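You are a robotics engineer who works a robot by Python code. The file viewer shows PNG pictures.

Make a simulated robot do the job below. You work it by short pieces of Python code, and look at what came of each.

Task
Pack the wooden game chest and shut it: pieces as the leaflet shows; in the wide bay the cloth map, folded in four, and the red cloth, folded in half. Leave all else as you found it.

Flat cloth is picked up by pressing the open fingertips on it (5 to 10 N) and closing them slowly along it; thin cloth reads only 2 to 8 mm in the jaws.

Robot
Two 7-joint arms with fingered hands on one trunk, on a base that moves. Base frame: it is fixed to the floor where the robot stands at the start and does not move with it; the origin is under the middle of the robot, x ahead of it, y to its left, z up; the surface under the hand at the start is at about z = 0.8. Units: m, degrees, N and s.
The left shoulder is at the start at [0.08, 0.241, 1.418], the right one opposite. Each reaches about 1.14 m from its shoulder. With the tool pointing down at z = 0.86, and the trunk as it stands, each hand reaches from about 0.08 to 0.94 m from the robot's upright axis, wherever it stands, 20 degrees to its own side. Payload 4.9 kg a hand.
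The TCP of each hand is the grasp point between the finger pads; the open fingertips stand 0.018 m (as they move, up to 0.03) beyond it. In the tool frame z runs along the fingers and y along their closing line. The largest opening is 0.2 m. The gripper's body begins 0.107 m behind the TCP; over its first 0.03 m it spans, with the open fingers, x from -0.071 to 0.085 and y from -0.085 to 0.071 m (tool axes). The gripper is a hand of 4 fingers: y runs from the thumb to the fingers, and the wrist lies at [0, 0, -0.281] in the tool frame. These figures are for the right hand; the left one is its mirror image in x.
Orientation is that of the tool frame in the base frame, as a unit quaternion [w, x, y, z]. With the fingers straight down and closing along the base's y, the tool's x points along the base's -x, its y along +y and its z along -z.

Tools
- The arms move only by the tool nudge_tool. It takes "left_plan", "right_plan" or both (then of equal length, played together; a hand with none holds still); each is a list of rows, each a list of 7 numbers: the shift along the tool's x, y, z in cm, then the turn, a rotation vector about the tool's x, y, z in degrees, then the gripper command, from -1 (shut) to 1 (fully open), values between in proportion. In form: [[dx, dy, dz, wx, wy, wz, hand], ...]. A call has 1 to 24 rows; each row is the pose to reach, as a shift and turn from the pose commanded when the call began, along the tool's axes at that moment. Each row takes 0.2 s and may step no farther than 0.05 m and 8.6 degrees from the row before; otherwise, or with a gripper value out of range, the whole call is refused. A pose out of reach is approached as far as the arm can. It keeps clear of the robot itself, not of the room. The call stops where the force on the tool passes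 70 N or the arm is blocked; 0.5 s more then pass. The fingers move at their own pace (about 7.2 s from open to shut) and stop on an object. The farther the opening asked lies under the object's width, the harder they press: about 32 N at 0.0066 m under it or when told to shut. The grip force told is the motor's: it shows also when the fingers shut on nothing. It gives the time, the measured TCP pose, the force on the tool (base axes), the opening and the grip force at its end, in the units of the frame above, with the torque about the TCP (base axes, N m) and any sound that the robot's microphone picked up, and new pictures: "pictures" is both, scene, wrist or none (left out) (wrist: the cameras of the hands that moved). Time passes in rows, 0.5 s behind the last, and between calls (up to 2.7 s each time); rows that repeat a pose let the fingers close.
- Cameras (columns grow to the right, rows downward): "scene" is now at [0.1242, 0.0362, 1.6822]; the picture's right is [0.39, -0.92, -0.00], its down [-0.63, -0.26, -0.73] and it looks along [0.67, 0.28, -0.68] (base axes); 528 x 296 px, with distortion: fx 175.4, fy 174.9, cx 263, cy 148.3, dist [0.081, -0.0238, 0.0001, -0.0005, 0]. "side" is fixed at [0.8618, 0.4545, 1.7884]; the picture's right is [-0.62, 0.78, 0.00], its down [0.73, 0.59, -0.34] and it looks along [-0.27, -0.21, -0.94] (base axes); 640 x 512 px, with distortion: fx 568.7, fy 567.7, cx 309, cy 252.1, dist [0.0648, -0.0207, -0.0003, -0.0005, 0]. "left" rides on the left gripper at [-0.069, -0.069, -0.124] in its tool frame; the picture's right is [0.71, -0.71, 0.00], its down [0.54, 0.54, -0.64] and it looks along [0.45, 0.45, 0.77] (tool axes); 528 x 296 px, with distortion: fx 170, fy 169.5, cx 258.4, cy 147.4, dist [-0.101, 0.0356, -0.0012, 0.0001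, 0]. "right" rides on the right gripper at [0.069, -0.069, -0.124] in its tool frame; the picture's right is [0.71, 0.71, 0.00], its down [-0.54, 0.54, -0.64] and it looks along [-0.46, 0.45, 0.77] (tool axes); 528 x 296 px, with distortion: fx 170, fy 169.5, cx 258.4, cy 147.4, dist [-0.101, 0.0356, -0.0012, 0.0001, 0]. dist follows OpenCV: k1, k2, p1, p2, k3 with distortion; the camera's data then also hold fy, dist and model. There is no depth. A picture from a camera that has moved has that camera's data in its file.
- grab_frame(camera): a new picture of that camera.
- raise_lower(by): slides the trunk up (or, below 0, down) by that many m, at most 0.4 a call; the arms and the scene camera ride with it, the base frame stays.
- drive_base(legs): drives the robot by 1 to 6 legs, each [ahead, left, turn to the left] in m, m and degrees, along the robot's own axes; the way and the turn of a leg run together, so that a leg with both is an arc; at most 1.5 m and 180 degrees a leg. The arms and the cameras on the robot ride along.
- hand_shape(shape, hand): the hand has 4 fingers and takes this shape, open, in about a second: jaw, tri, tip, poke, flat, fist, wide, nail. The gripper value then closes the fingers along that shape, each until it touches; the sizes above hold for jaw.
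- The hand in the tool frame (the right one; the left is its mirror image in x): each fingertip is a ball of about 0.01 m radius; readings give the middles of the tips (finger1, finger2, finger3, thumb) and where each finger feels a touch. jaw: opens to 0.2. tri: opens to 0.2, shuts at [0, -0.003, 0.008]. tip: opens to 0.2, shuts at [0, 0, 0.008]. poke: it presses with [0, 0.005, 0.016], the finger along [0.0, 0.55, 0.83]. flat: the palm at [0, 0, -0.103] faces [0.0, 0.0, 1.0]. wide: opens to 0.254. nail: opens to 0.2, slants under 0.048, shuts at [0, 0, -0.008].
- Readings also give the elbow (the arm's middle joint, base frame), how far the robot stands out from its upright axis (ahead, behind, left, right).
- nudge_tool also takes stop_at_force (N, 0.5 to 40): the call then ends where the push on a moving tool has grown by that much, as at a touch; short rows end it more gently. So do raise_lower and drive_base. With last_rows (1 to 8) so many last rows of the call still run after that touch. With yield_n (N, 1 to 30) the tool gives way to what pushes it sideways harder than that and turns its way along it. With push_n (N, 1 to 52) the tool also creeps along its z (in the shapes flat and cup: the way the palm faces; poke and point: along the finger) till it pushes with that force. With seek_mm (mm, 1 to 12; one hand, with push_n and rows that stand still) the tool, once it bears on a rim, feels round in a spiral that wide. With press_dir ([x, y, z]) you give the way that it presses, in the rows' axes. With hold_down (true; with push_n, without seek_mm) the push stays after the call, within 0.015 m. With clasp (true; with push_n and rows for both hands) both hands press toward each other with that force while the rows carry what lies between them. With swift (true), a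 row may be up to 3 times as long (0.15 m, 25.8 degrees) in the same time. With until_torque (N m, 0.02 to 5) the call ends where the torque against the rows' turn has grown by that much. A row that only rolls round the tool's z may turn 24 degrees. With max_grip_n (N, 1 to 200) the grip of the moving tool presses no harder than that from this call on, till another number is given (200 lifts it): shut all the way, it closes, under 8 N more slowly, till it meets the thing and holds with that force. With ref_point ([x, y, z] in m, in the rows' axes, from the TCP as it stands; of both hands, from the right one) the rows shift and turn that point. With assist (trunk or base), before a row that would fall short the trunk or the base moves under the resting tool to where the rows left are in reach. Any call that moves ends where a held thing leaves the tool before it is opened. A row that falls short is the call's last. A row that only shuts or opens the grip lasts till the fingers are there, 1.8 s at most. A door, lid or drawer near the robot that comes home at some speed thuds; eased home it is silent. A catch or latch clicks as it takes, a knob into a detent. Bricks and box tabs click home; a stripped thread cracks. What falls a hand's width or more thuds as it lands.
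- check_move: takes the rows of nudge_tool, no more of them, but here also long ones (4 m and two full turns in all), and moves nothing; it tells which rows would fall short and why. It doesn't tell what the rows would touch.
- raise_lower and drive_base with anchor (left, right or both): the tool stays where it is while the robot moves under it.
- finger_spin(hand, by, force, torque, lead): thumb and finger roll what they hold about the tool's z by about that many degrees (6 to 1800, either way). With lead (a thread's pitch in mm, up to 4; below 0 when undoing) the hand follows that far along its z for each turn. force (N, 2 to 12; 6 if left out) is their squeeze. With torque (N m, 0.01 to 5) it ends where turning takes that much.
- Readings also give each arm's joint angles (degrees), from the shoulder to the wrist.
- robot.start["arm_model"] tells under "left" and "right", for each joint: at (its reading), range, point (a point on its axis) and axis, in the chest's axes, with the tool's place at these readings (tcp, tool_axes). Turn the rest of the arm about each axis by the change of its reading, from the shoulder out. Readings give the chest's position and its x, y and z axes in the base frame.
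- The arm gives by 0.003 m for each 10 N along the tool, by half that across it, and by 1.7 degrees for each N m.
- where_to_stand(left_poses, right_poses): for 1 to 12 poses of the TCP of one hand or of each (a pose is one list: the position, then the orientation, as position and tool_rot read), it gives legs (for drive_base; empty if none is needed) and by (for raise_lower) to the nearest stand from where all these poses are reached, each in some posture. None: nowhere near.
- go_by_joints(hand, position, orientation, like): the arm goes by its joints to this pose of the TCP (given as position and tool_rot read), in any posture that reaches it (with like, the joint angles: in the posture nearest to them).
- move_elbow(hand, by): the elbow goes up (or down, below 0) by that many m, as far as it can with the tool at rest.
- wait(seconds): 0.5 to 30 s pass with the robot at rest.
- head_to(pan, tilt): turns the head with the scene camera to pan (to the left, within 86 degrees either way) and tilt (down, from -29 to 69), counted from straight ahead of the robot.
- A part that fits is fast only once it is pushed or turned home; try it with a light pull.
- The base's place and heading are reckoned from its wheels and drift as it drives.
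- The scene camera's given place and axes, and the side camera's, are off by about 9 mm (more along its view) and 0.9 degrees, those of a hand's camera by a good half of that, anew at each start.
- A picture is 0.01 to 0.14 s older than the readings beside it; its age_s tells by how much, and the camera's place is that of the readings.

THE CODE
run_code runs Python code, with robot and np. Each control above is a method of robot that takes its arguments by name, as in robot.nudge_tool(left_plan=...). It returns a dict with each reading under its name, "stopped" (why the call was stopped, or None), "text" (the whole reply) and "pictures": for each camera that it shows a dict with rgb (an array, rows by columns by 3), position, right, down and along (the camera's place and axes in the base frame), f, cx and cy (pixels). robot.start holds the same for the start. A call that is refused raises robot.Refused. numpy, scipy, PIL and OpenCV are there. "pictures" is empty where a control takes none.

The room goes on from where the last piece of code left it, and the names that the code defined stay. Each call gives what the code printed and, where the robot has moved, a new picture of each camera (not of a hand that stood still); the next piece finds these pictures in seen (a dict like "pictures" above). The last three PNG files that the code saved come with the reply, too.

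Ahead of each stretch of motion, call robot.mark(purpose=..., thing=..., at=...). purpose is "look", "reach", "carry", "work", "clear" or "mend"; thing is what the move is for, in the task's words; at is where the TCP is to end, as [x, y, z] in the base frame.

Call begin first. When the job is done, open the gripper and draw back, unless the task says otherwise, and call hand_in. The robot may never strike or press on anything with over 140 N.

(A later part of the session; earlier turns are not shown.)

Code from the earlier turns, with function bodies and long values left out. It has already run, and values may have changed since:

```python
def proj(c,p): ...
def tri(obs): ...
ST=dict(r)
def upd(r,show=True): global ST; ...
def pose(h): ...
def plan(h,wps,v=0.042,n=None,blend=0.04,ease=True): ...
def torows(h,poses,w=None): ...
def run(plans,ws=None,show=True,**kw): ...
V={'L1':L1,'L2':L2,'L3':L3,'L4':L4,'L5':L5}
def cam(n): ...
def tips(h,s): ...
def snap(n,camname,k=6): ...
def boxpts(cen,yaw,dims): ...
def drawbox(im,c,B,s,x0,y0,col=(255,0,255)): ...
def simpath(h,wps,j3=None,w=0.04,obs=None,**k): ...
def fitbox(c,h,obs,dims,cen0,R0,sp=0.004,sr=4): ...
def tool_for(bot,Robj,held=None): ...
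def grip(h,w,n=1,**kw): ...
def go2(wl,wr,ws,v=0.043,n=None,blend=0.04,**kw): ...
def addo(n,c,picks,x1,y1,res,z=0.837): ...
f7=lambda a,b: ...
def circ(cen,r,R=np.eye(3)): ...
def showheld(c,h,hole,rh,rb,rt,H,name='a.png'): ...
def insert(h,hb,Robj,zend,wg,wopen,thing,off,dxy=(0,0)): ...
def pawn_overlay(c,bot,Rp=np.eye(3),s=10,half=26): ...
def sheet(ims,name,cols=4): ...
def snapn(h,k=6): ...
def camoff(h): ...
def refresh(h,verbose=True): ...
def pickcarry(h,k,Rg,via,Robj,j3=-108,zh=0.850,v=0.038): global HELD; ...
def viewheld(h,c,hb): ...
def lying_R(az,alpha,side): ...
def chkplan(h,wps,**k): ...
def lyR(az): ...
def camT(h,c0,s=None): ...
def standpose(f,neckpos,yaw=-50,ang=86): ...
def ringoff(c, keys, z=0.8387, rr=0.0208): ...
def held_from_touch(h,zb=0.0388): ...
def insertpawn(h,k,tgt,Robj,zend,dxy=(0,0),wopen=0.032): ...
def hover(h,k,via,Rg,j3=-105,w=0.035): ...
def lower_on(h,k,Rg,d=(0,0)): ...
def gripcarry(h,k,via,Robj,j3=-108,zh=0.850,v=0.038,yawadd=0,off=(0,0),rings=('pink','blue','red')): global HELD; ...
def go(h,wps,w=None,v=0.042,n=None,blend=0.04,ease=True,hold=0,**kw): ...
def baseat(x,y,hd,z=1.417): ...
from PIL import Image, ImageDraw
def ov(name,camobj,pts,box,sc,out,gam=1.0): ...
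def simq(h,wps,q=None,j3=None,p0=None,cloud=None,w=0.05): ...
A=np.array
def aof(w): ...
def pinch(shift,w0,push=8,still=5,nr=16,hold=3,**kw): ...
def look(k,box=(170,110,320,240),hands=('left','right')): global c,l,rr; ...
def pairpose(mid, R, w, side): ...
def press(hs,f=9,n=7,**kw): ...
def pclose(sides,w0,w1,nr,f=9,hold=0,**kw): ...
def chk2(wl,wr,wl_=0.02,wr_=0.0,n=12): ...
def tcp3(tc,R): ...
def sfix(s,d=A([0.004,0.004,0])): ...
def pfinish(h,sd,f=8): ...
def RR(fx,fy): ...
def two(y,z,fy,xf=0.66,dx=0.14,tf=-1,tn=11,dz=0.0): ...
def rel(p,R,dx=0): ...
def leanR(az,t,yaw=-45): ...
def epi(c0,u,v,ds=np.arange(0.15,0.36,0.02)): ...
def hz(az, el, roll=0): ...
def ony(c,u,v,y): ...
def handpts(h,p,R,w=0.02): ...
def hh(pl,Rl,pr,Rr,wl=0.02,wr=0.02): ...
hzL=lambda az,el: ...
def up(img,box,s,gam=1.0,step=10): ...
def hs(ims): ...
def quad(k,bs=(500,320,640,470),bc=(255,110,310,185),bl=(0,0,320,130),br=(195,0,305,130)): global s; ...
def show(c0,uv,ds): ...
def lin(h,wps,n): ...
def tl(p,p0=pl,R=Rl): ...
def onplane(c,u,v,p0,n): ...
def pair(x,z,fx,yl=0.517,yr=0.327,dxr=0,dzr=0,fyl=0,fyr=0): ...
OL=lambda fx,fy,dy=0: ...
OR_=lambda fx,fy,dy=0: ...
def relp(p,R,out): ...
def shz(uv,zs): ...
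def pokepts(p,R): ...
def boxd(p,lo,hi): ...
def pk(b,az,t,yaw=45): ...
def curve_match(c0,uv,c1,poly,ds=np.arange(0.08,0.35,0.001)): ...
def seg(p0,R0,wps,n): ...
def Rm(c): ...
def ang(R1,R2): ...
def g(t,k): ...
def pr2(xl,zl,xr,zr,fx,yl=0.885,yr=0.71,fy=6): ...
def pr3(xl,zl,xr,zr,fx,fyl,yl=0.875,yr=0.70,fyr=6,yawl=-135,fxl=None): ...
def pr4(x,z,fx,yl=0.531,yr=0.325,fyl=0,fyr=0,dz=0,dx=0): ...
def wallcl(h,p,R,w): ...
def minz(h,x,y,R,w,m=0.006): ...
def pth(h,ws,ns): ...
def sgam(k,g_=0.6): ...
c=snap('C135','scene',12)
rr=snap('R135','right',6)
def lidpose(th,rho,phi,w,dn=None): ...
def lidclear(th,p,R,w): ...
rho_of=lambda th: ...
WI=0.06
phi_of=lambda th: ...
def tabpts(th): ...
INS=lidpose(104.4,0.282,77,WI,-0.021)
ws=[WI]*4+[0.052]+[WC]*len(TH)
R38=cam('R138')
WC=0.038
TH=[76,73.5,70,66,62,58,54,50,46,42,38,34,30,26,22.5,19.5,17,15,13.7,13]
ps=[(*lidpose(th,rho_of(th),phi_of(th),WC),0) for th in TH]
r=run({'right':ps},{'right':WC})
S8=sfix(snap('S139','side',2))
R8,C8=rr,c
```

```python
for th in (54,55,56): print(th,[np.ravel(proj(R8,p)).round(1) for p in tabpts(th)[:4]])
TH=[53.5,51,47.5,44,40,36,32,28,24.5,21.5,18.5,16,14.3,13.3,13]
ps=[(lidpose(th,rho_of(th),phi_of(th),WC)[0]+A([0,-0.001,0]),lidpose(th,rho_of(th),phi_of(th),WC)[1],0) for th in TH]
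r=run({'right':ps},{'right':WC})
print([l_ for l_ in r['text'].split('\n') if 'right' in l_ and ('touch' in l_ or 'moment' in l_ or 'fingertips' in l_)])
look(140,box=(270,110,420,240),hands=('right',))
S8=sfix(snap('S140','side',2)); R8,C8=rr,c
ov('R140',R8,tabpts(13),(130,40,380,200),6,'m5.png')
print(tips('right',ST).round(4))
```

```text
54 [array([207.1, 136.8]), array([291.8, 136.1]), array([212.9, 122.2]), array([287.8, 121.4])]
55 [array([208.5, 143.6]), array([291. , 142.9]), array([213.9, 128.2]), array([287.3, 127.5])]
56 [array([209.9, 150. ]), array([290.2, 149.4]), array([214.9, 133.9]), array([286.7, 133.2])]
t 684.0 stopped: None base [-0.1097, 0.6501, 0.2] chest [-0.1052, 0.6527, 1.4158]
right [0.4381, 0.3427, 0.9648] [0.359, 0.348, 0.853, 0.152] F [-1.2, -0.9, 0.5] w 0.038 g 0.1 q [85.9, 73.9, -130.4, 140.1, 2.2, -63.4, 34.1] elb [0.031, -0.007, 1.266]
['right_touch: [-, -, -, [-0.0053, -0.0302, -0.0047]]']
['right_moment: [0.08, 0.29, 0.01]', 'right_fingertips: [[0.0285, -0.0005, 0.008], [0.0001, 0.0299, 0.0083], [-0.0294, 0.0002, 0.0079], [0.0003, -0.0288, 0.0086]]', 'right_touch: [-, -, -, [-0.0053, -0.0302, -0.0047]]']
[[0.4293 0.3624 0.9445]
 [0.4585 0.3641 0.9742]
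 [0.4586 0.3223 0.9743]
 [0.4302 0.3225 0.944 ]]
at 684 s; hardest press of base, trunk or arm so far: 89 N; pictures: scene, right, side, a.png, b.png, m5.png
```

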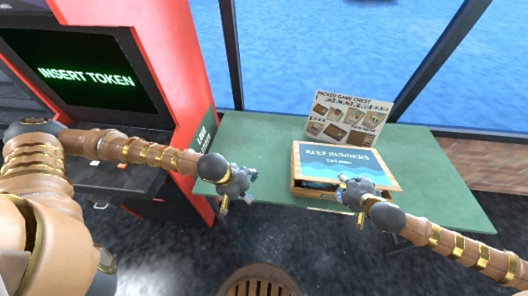

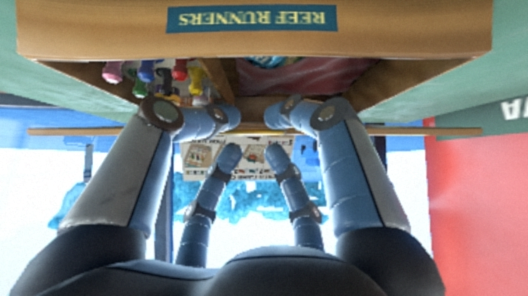

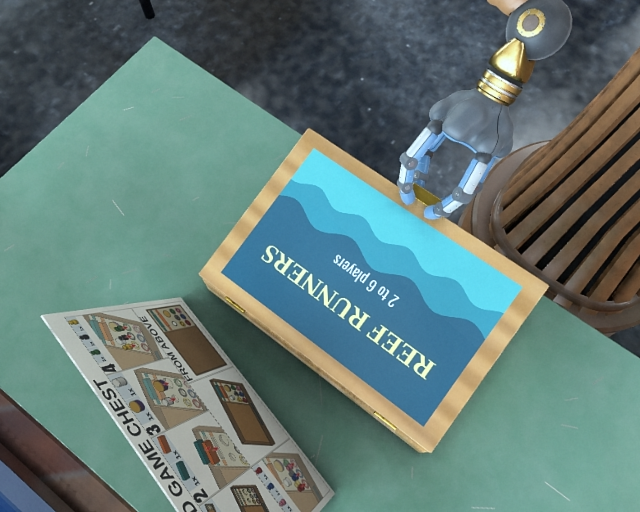

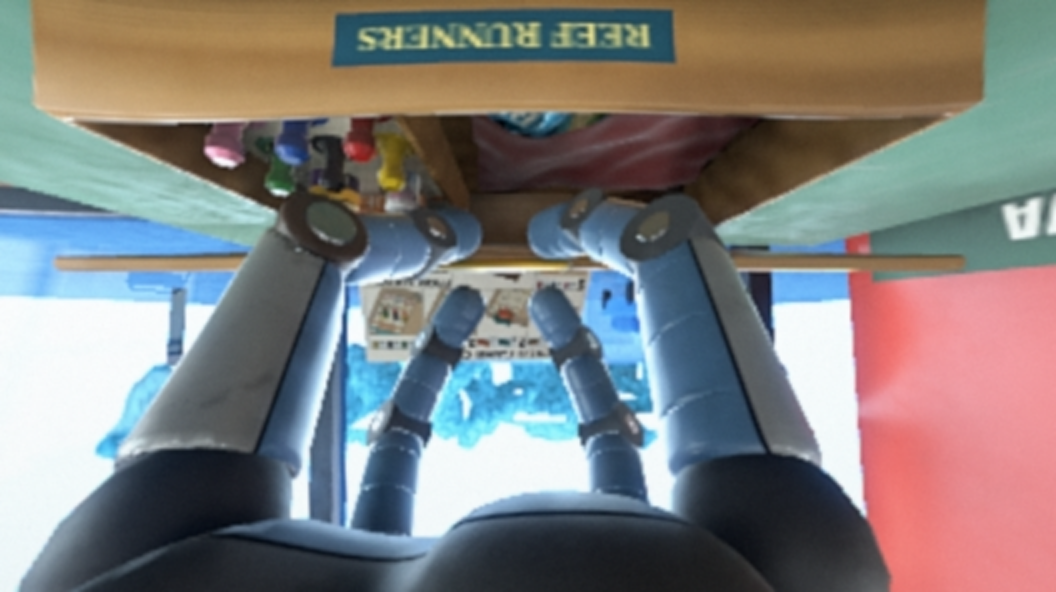

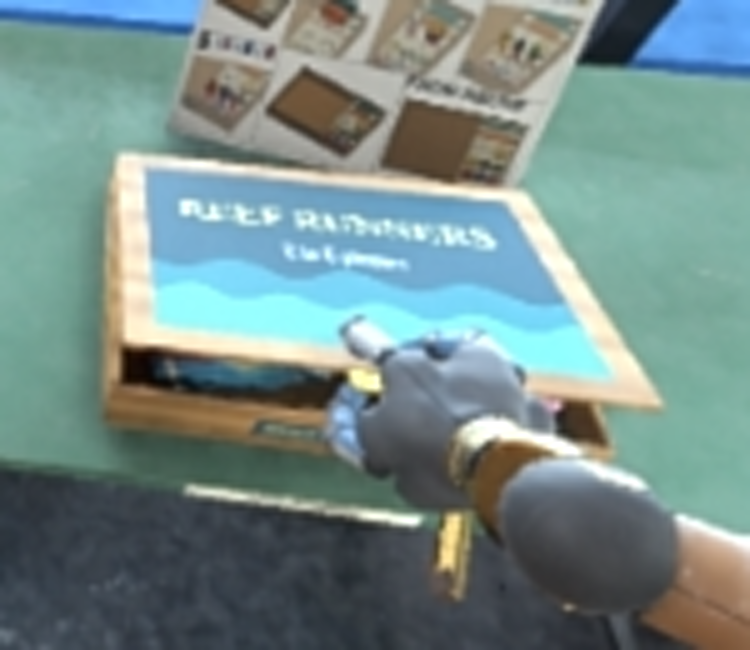

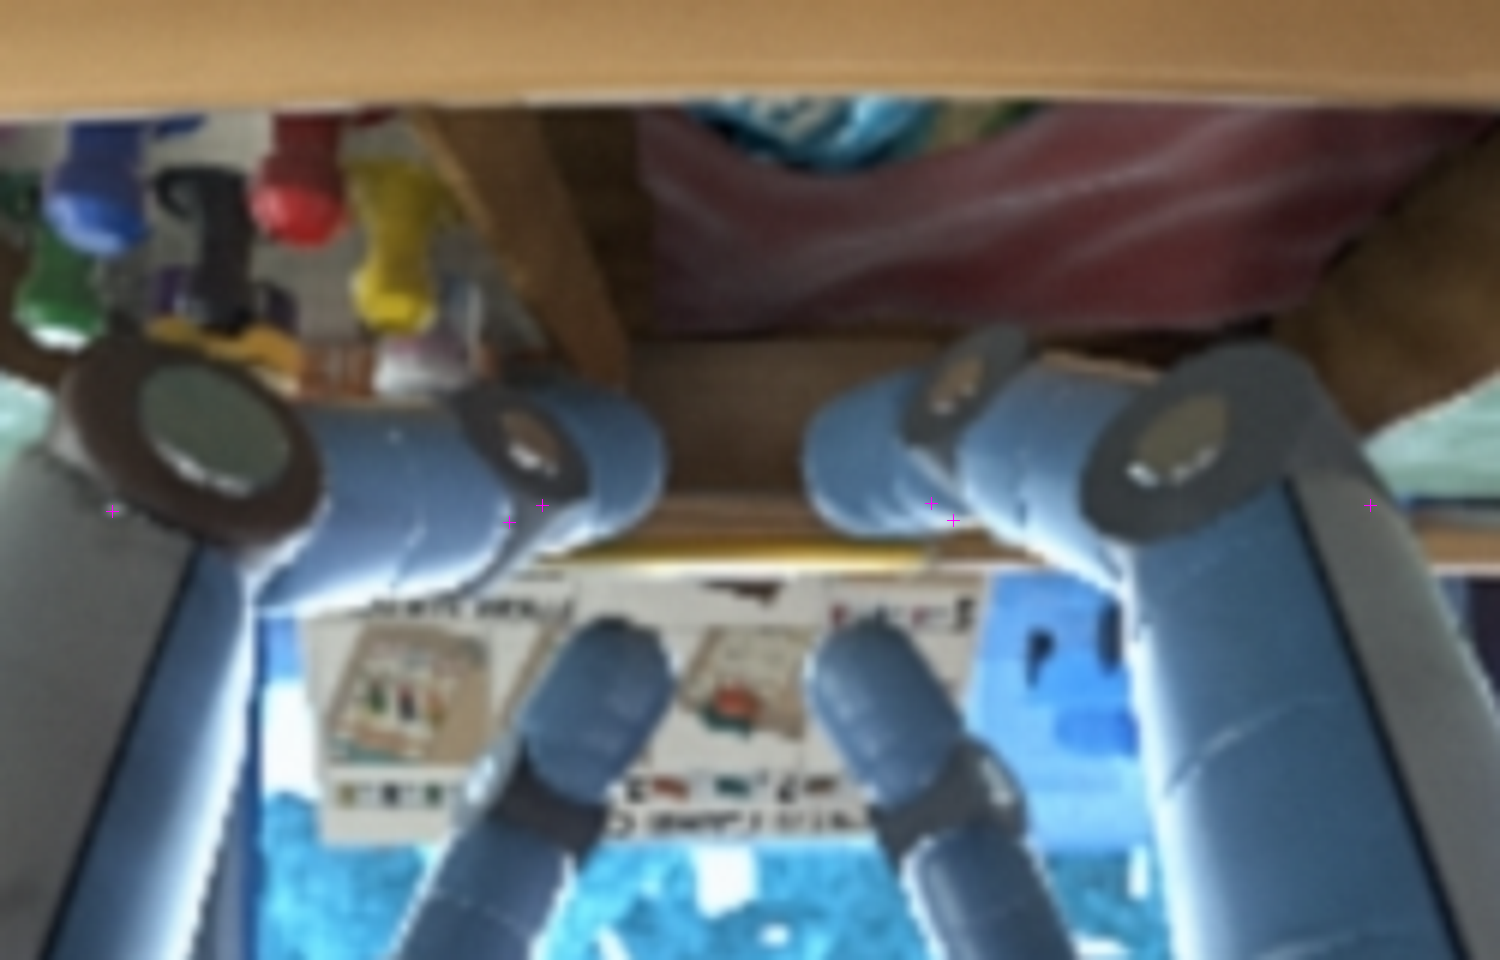

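```python
TH=[12.2,11,9.7,8.4,7.1,5.8,4.5,3.3,2.2,1.3,0.6,0,-0.5,-0.9,-1.2]
ws=list(np.interp(range(len(TH)),[0,3,4,20],[0.038,0.038,0.045,0.045]))
ps=[]
for th,w in zip(TH,ws):
    p,R=lidpose(th,0.3248,phi_of(max(th,0)),w); ps.append((p+A([0,-0.001,0]),R,0))
print(ps[-1][0],[round(float(wallcl('right',x[0],x[1],w)),3) for x,w in zip(ps,ws)])
robot.mark(purpose='work',thing='lid of the wooden game chest',at=ps[-1][0].tolist())
r=run({'right':ps},{'right':ws},stop_at_force=9)
print([l_ for l_ in r['text'].split('\n') if ('right' in l_ and ('touch' in l_ or 'moment' in l_)) or 'sound' in l_ or 'heard' in l_])
look(141,box=(270,110,420,240),hands=('right','left'))
S8=sfix(snap('S141','side',2)); R8,C8=rr,c
print(tips('right',ST).round(4))
```

```text
[0.42985532 0.34202575 0.88758919] [0.052, 0.046, 0.039, 0.032, 0.025, 0.019, 0.012, 0.007, 0.004, 0.002, 0.002, 0.002, 0.002, 0.002, 0.002]
t 688.0 stopped: None base [-0.1096, 0.6501, 0.2] chest [-0.1053, 0.6529, 1.4161]
right [0.4306, 0.3427, 0.8883] [0.389, 0.34, 0.84, 0.164] F [0.7, -0.2, 1.9] w 0.0449 g 0.0 q [90.2, 66.3, -139.9, 131.7, -14.2, -56.8, 36.4] elb [-0.006, 0.015, 1.208]
['right_moment: [0.04, 0.35, 0.04]', 'heard: thud']
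[[0.4216 0.3653 0.8654]
 [0.4505 0.3659 0.9007]
 [0.452  0.3195 0.9011]
 [0.4235 0.3196 0.8654]]
at 688 s; hardest press of base, trunk or arm so far: 89 N; pictures: scene, right, side, a.png, b.png
```

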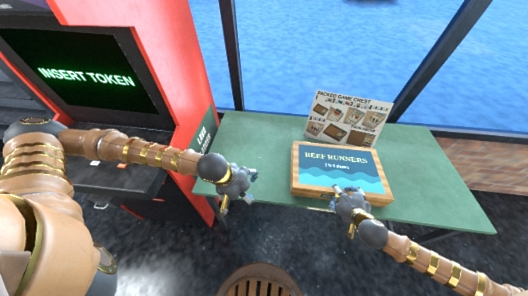

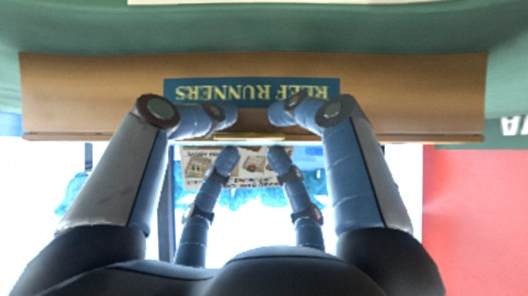

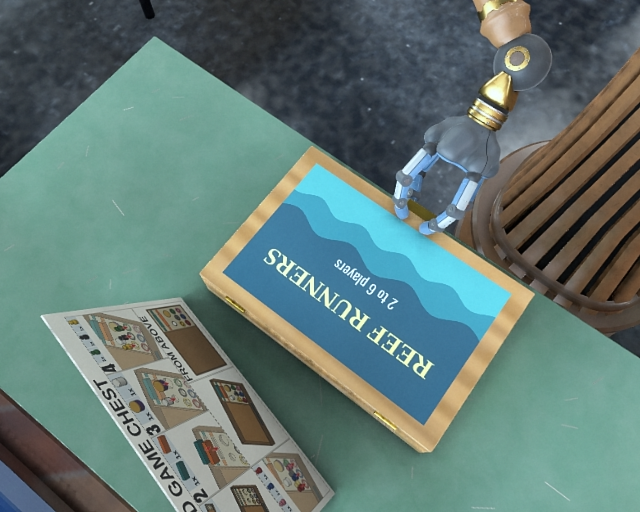

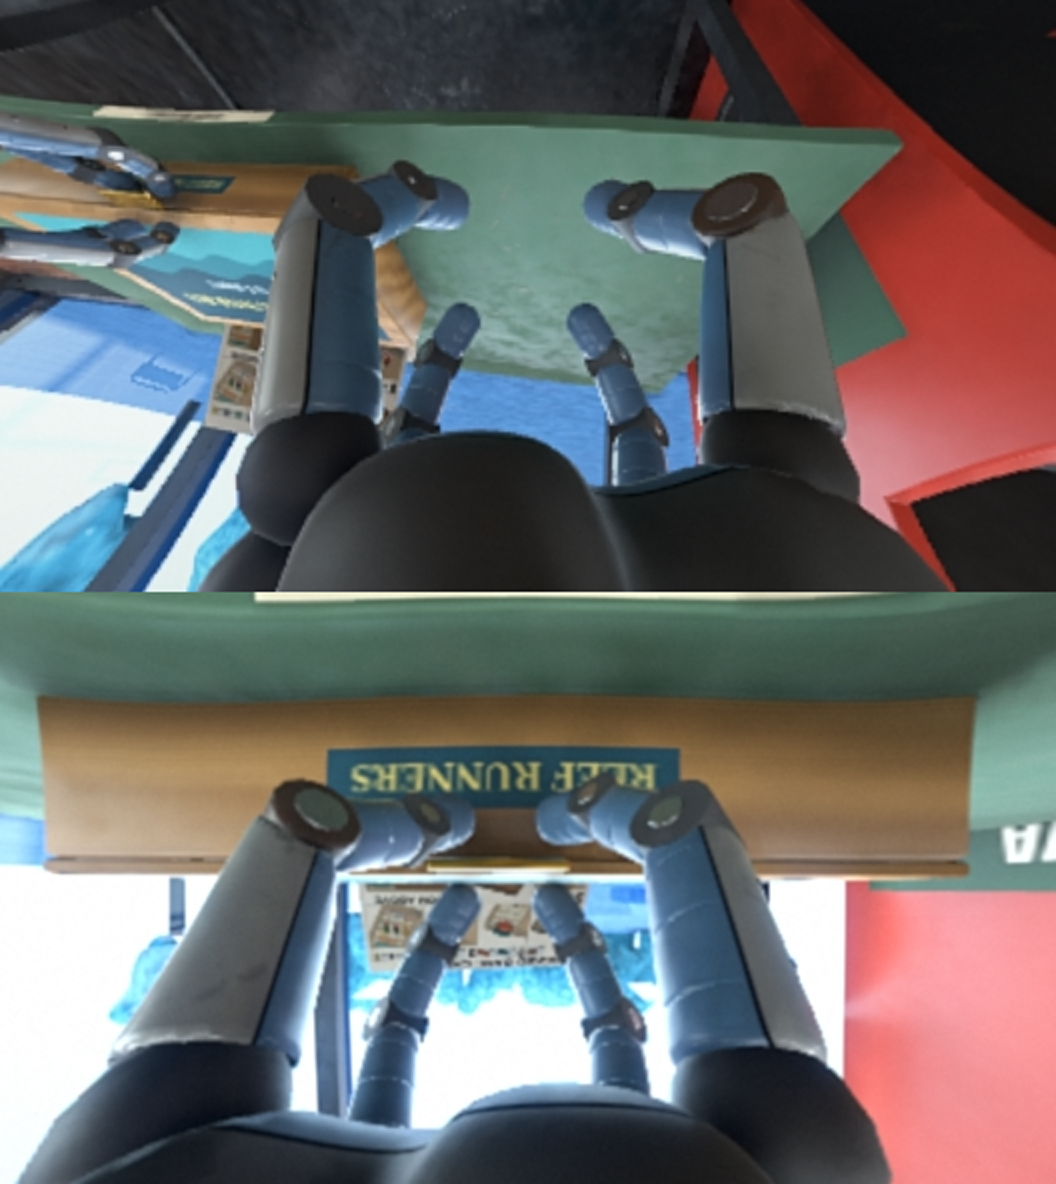

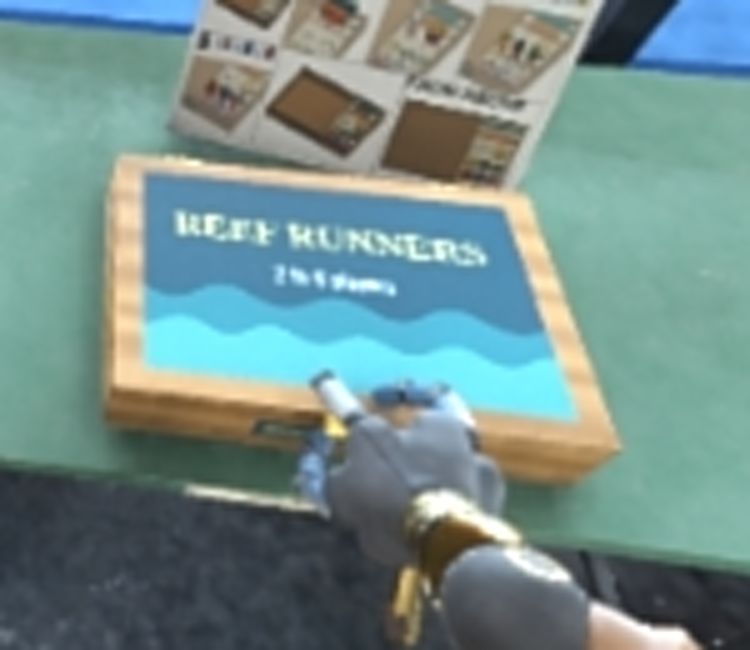

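```python
print([l_ for l_ in r['text'].split('\n') if 'heard' in l_ or 'touch' in l_])
rr=snap('R142','right',10); R8=rr
Image.fromarray(np.vstack([up(V['R142']['rgb'],(10,115,130,155),12,0.8,5),up(V['R142']['rgb'],(190,115,310,155),12,0.8,5),up(V['R142']['rgb'],(380,115,500,155),12,0.8,5)])).save('m5.png')
print(np.round(R8['position'],3))
for p in [(0.4385,0.114,0.879),(0.4385,0.114,0.887),(0.4315,0.577,0.879),(0.4315,0.577,0.887),(0.4385,0.114,0.80),(0.4315,0.577,0.80)]: print(p,np.ravel(proj(R8,A(p))).round(1))
```

```text
['heard: thud']
[0.28  0.347 0.896]
(0.4385, 0.114, 0.879) [ 12.  129.8]
(0.4385, 0.114, 0.887) [ 12.1 138.2]
(0.4315, 0.577, 0.879) [495.6 130.3]
(0.4315, 0.577, 0.887) [495.5 138.6]
(0.4385, 0.114, 0.8) [ 5.  44.3]
(0.4315, 0.577, 0.8) [501.6  45.9]
at 688 s; hardest press of base, trunk or arm so far: 89 N; pictures: t.png, m5.png
```

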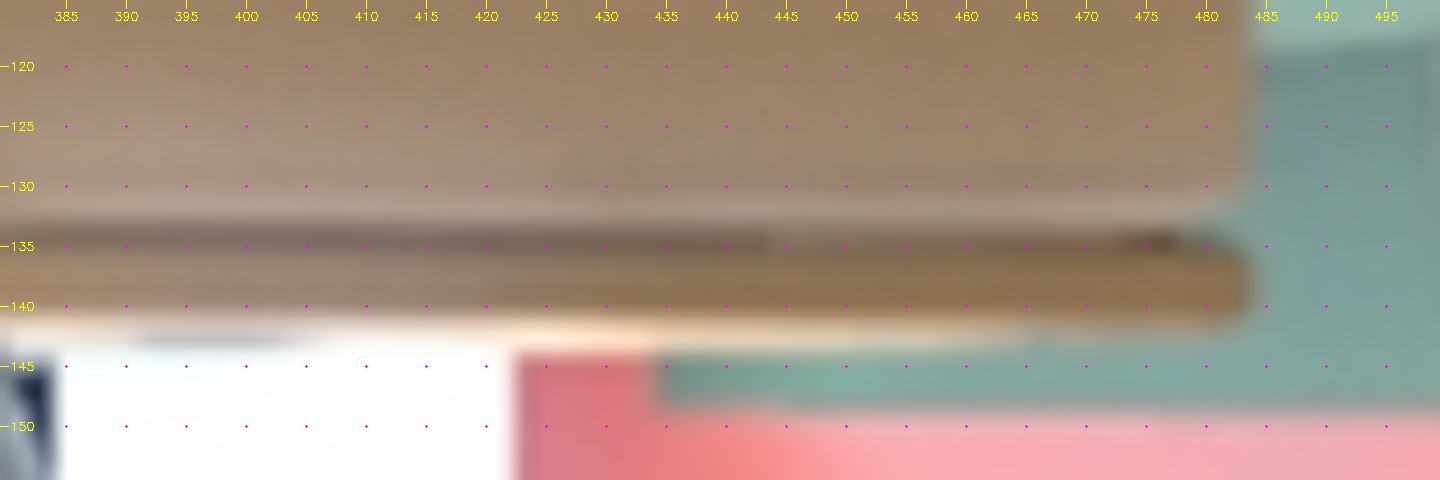

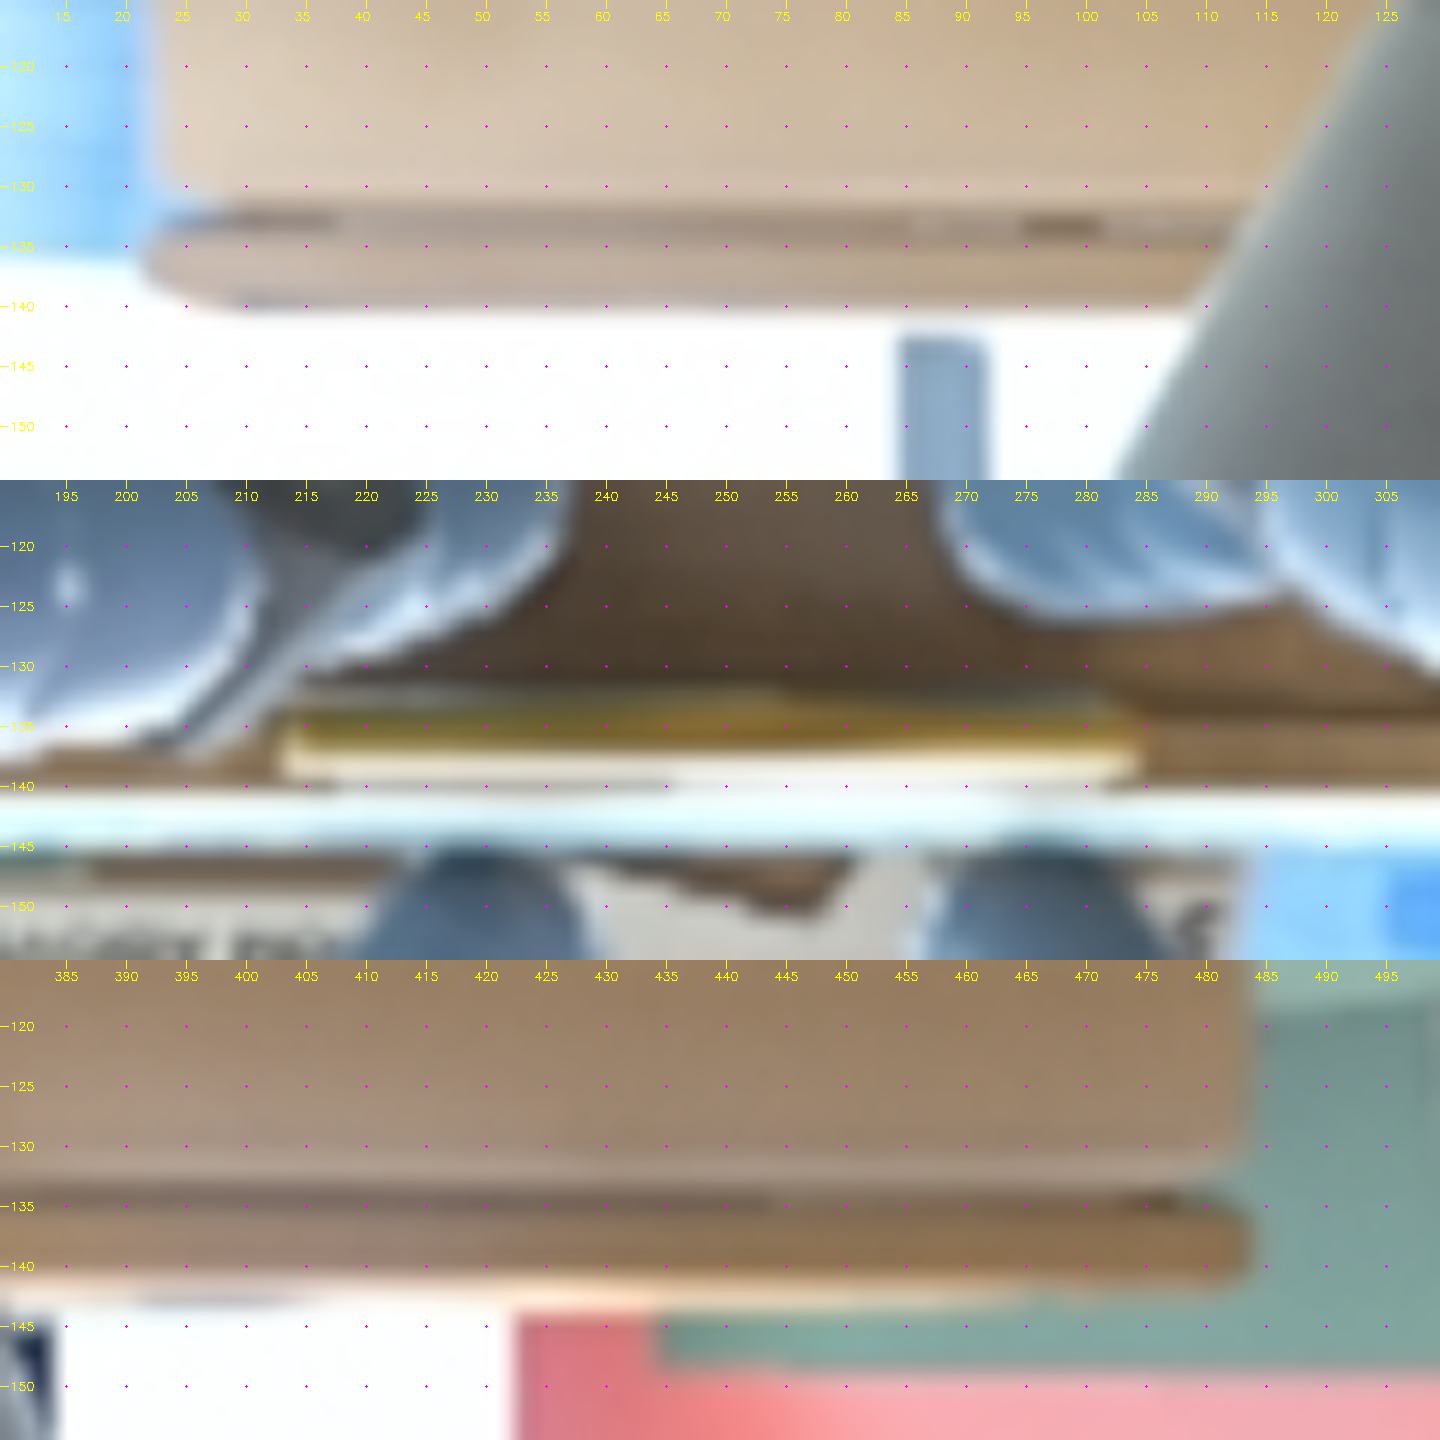

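```python
p,R=pose('right')
E=(p+A([-0.115,-0.04,0.015]),R)
ps=plan('right',[(p+A([-0.045,0,0]),R),E],n=11)
print(robot.check_move(right_plan=torows('right',ps,0.10))['text'][:120])
robot.mark(purpose='clear',thing='lid of the wooden game chest',at=E[0].tolist())
r=run({'right':ps},{'right':0.10})
print([l_ for l_ in r['text'].split('\n') if 'heard' in l_ or 'touch' in l_ or 'hardest' in l_])
look(143,box=(180,70,500,250),hands=('right',))
S8=sfix(snap('S143','side',3))
k0=[k for k in V if k[0]=='S'][0]; print(k0)
Image.fromarray(np.hstack([robot.start['pictures']['side']['rgb'],V['S143']['rgb']]).astype(np.uint8)).save('m5.png')
```

```text
right hand would fall short: row 7, 8, 9, 10, 11 (row 7: joint 1, 3 at its end (1 is at the shoulder); short by 0.014 m 
t 689.9 stopped: None base [-0.1096, 0.6501, 0.2] chest [-0.1052, 0.6529, 1.4171]
right [0.3625, 0.3275, 0.8932] [0.389, 0.34, 0.84, 0.164] F [-0.3, -0.5, 2.0] w 0.1007 g 0.0 q [106.7, 65.2, -147.0, 136.9, -18.0, -51.7, 27.1] elb [-0.121, 0.031, 1.198]
['right hand out of reach, approached as far as the arm can: row 7 (row 7: joint 1, 3 at its end (1 is at the shoulder); short by 0.014 m and 0.0 degrees)']
['hardest press of base, trunk or arm so far: 89 N']
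S8
at 690 s; hardest press of base, trunk or arm so far: 89 N; pictures: scene, right, side, a.png, b.png, m5.png
```

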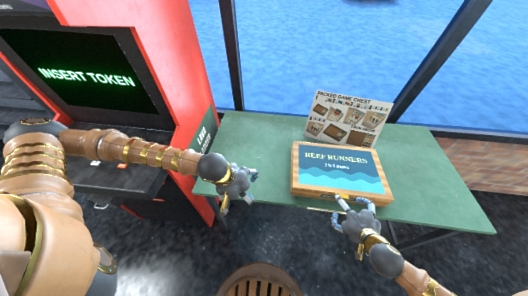

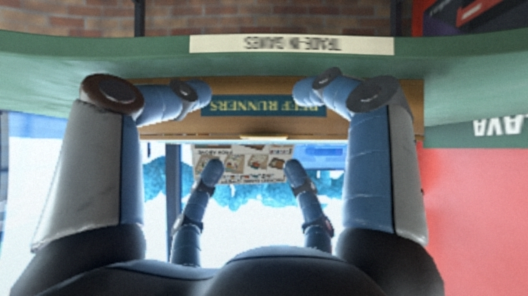

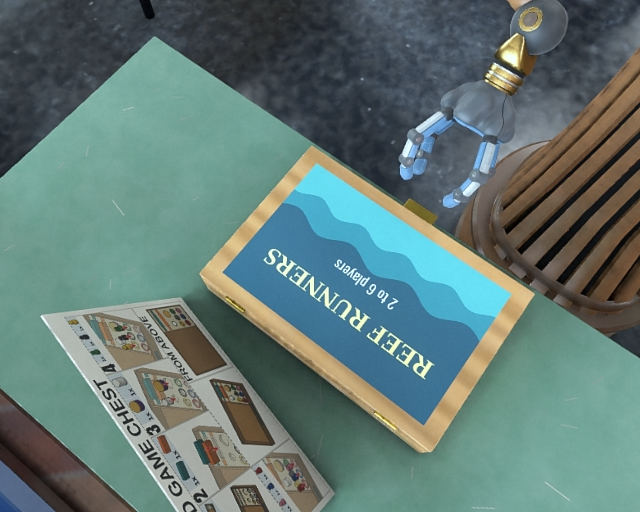

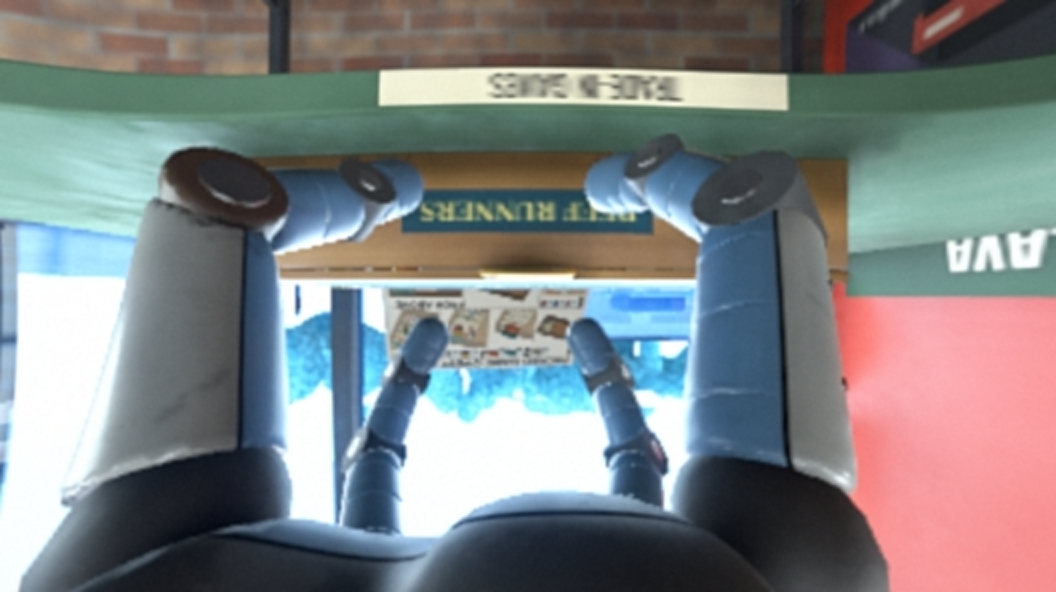

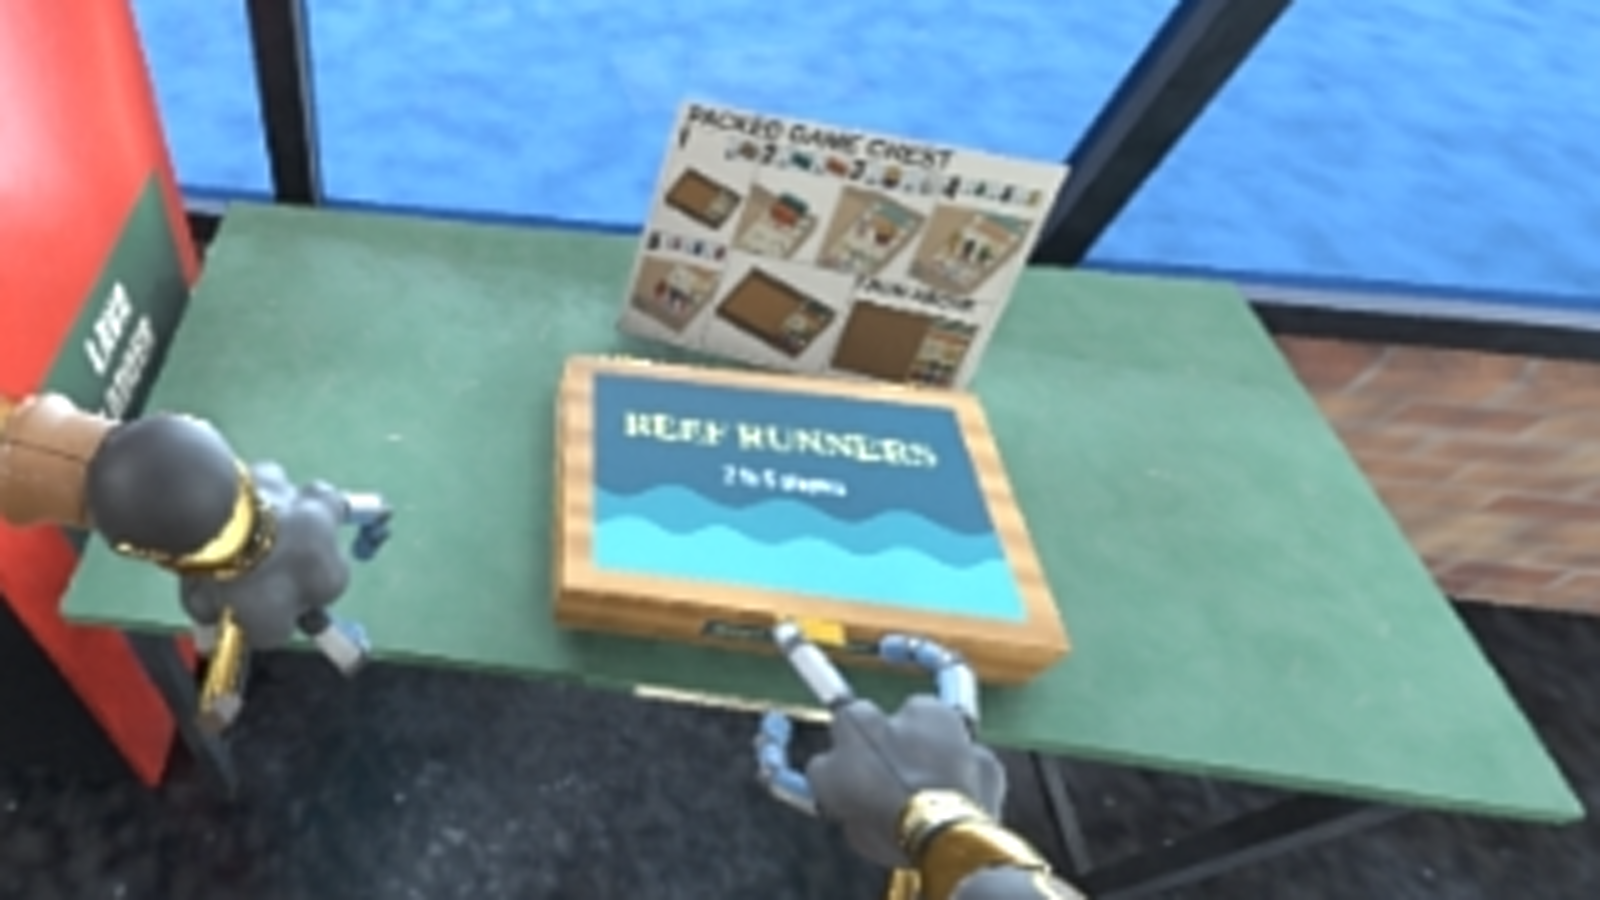

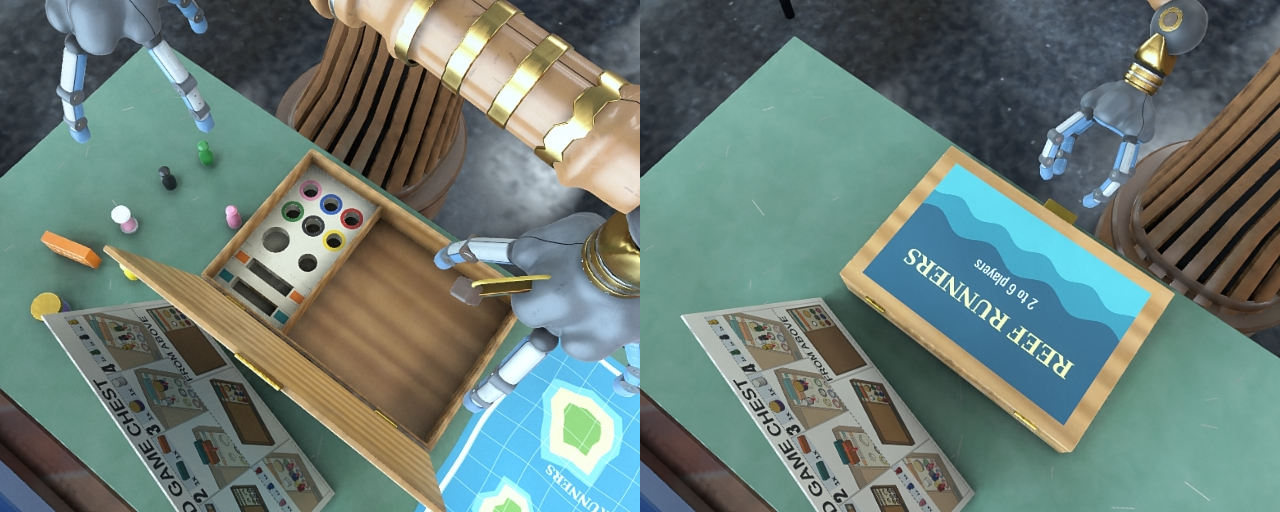

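```python
robot.mark(purpose='clear',thing='wooden game chest',at=(pose('right')[0]+A([-0.13,0,0])).tolist())
r=robot.drive_base(legs=[[-0.13,0,0]]); upd(r,True)
print([l_ for l_ in r['text'].split('\n') if 'heard' in l_ or 'touch' in l_ or 'hardest' in l_])
```

```text
t 693.5 stopped: stopped in leg 1: the robot was blocked (the scanner: something stands in the base's way); the commanded pose is now the measured one base [-0.162, 0.6547, -0.5] chest [-0.1601, 0.6535, 1.4171]
left [0.2869, 0.7916, 0.9992] [0.131, 0.915, 0.366, 0.109] F [0.4, -1.3, 0.5] w 0.0785 g 0.1 q [58.0, 80.9, -116.4, 146.7, 44.4, -75.7, 49.4] elb [0.183, 1.246, 1.328]
right [0.3074, 0.3275, 0.8936] [0.389, 0.341, 0.84, 0.164] F [0.2, -0.2, 1.9] w 0.1007 g 0.0 q [106.7, 65.2, -147.1, 137.0, -18.1, -51.8, 27.2] elb [-0.176, 0.032, 1.198]
['hardest press of base, trunk or arm so far: 89 N']
at 694 s; hardest press of base, trunk or arm so far: 89 N; pictures: scene, right, left, side
```

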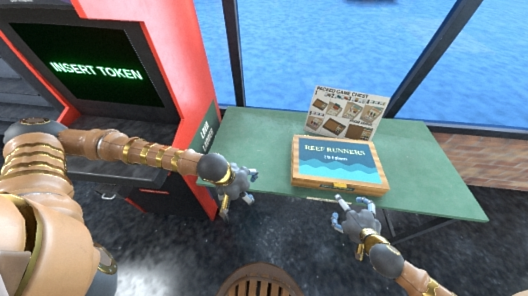

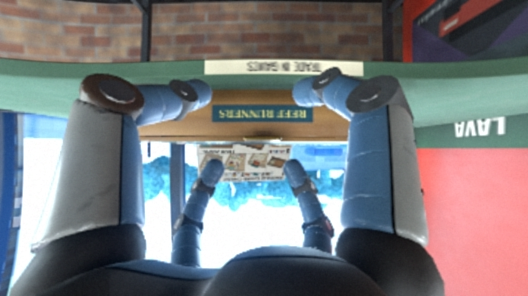

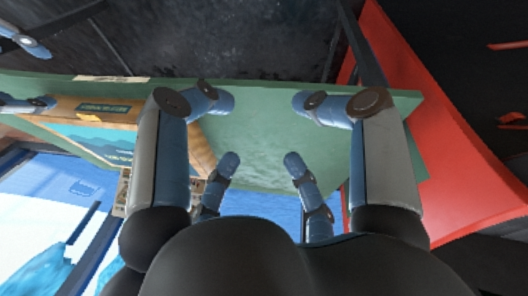

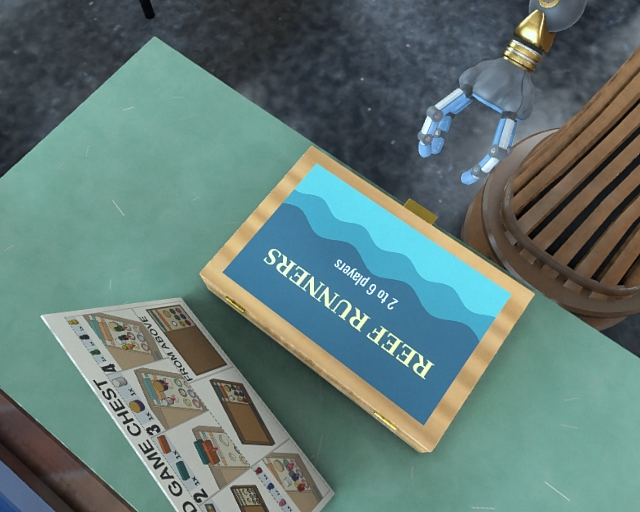

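```python
print(r['text'])
print(tips('right',ST).round(3))
```

```text
clock: 693.5
left_position: [0.2869, 0.7916, 0.9992]
left_tool_rot: [0.131, 0.915, 0.366, 0.109]
left_contact_force: [0.4, -1.3, 0.5]
left_moment: [0.23, 0.28, -0.15]
left_width: 0.0785
left_grip_force: 0.1
left_shape: jaw
left_fingertips: [[-0.0492, 0.0, 0.008], [-0.0007, 0.0495, 0.0086], [0.0494, 0.0001, 0.0077], [-0.0001, -0.0497, 0.0087]]
left_joint angles: [58.0, 80.9, -116.4, 146.7, 44.4, -75.7, 49.4]
left_elbow: [0.183, 1.246, 1.328]
right_position: [0.3074, 0.3275, 0.8936]
right_tool_rot: [0.389, 0.341, 0.84, 0.164]
right_contact_force: [0.2, -0.2, 1.9]
right_moment: [0.02, 0.24, 0.04]
right_width: 0.1007
right_grip_force: 0.0
right_shape: jaw
right_fingertips: [[0.0604, 0.0006, 0.0084], [-0.0001, 0.0596, 0.0083], [-0.0602, -0.0006, 0.0079], [0.0, -0.0594, 0.0081]]
right_joint angles: [106.7, 65.2, -147.1, 137.0, -18.1, -51.8, 27.2]
right_elbow: [-0.176, 0.032, 1.198]
trunk travel left (down, up): [-0.435, 0.405]
robot x, y, heading: [-0.162, 0.6547, -0.5]
stands out: [0.52, 0.3, 0.67, 0.71]
chest position: [-0.1601, 0.6535, 1.4171]
chest axes: [[1.0, -0.0034, -0.0023], [0.0034, 1.0, 0.0004], [0.0023, -0.0004, 1.0]]
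head pan, tilt: [8.1, 50.0]
hardest press of base, trunk or arm so far: 89 N
stops so far: 2
stopped in leg 1: the robot was blocked (the scanner: something stands in the base's way); the commanded pose is now the measured one
[[0.286 0.37  0.856]
 [0.34  0.37  0.921]
 [0.341 0.285 0.921]
 [0.287 0.285 0.856]]
at 694 s; hardest press of base, trunk or arm so far: 89 N; pictures: none, as the robot has not moved
```

Request:
hand_in()

```text
Handed in.
```

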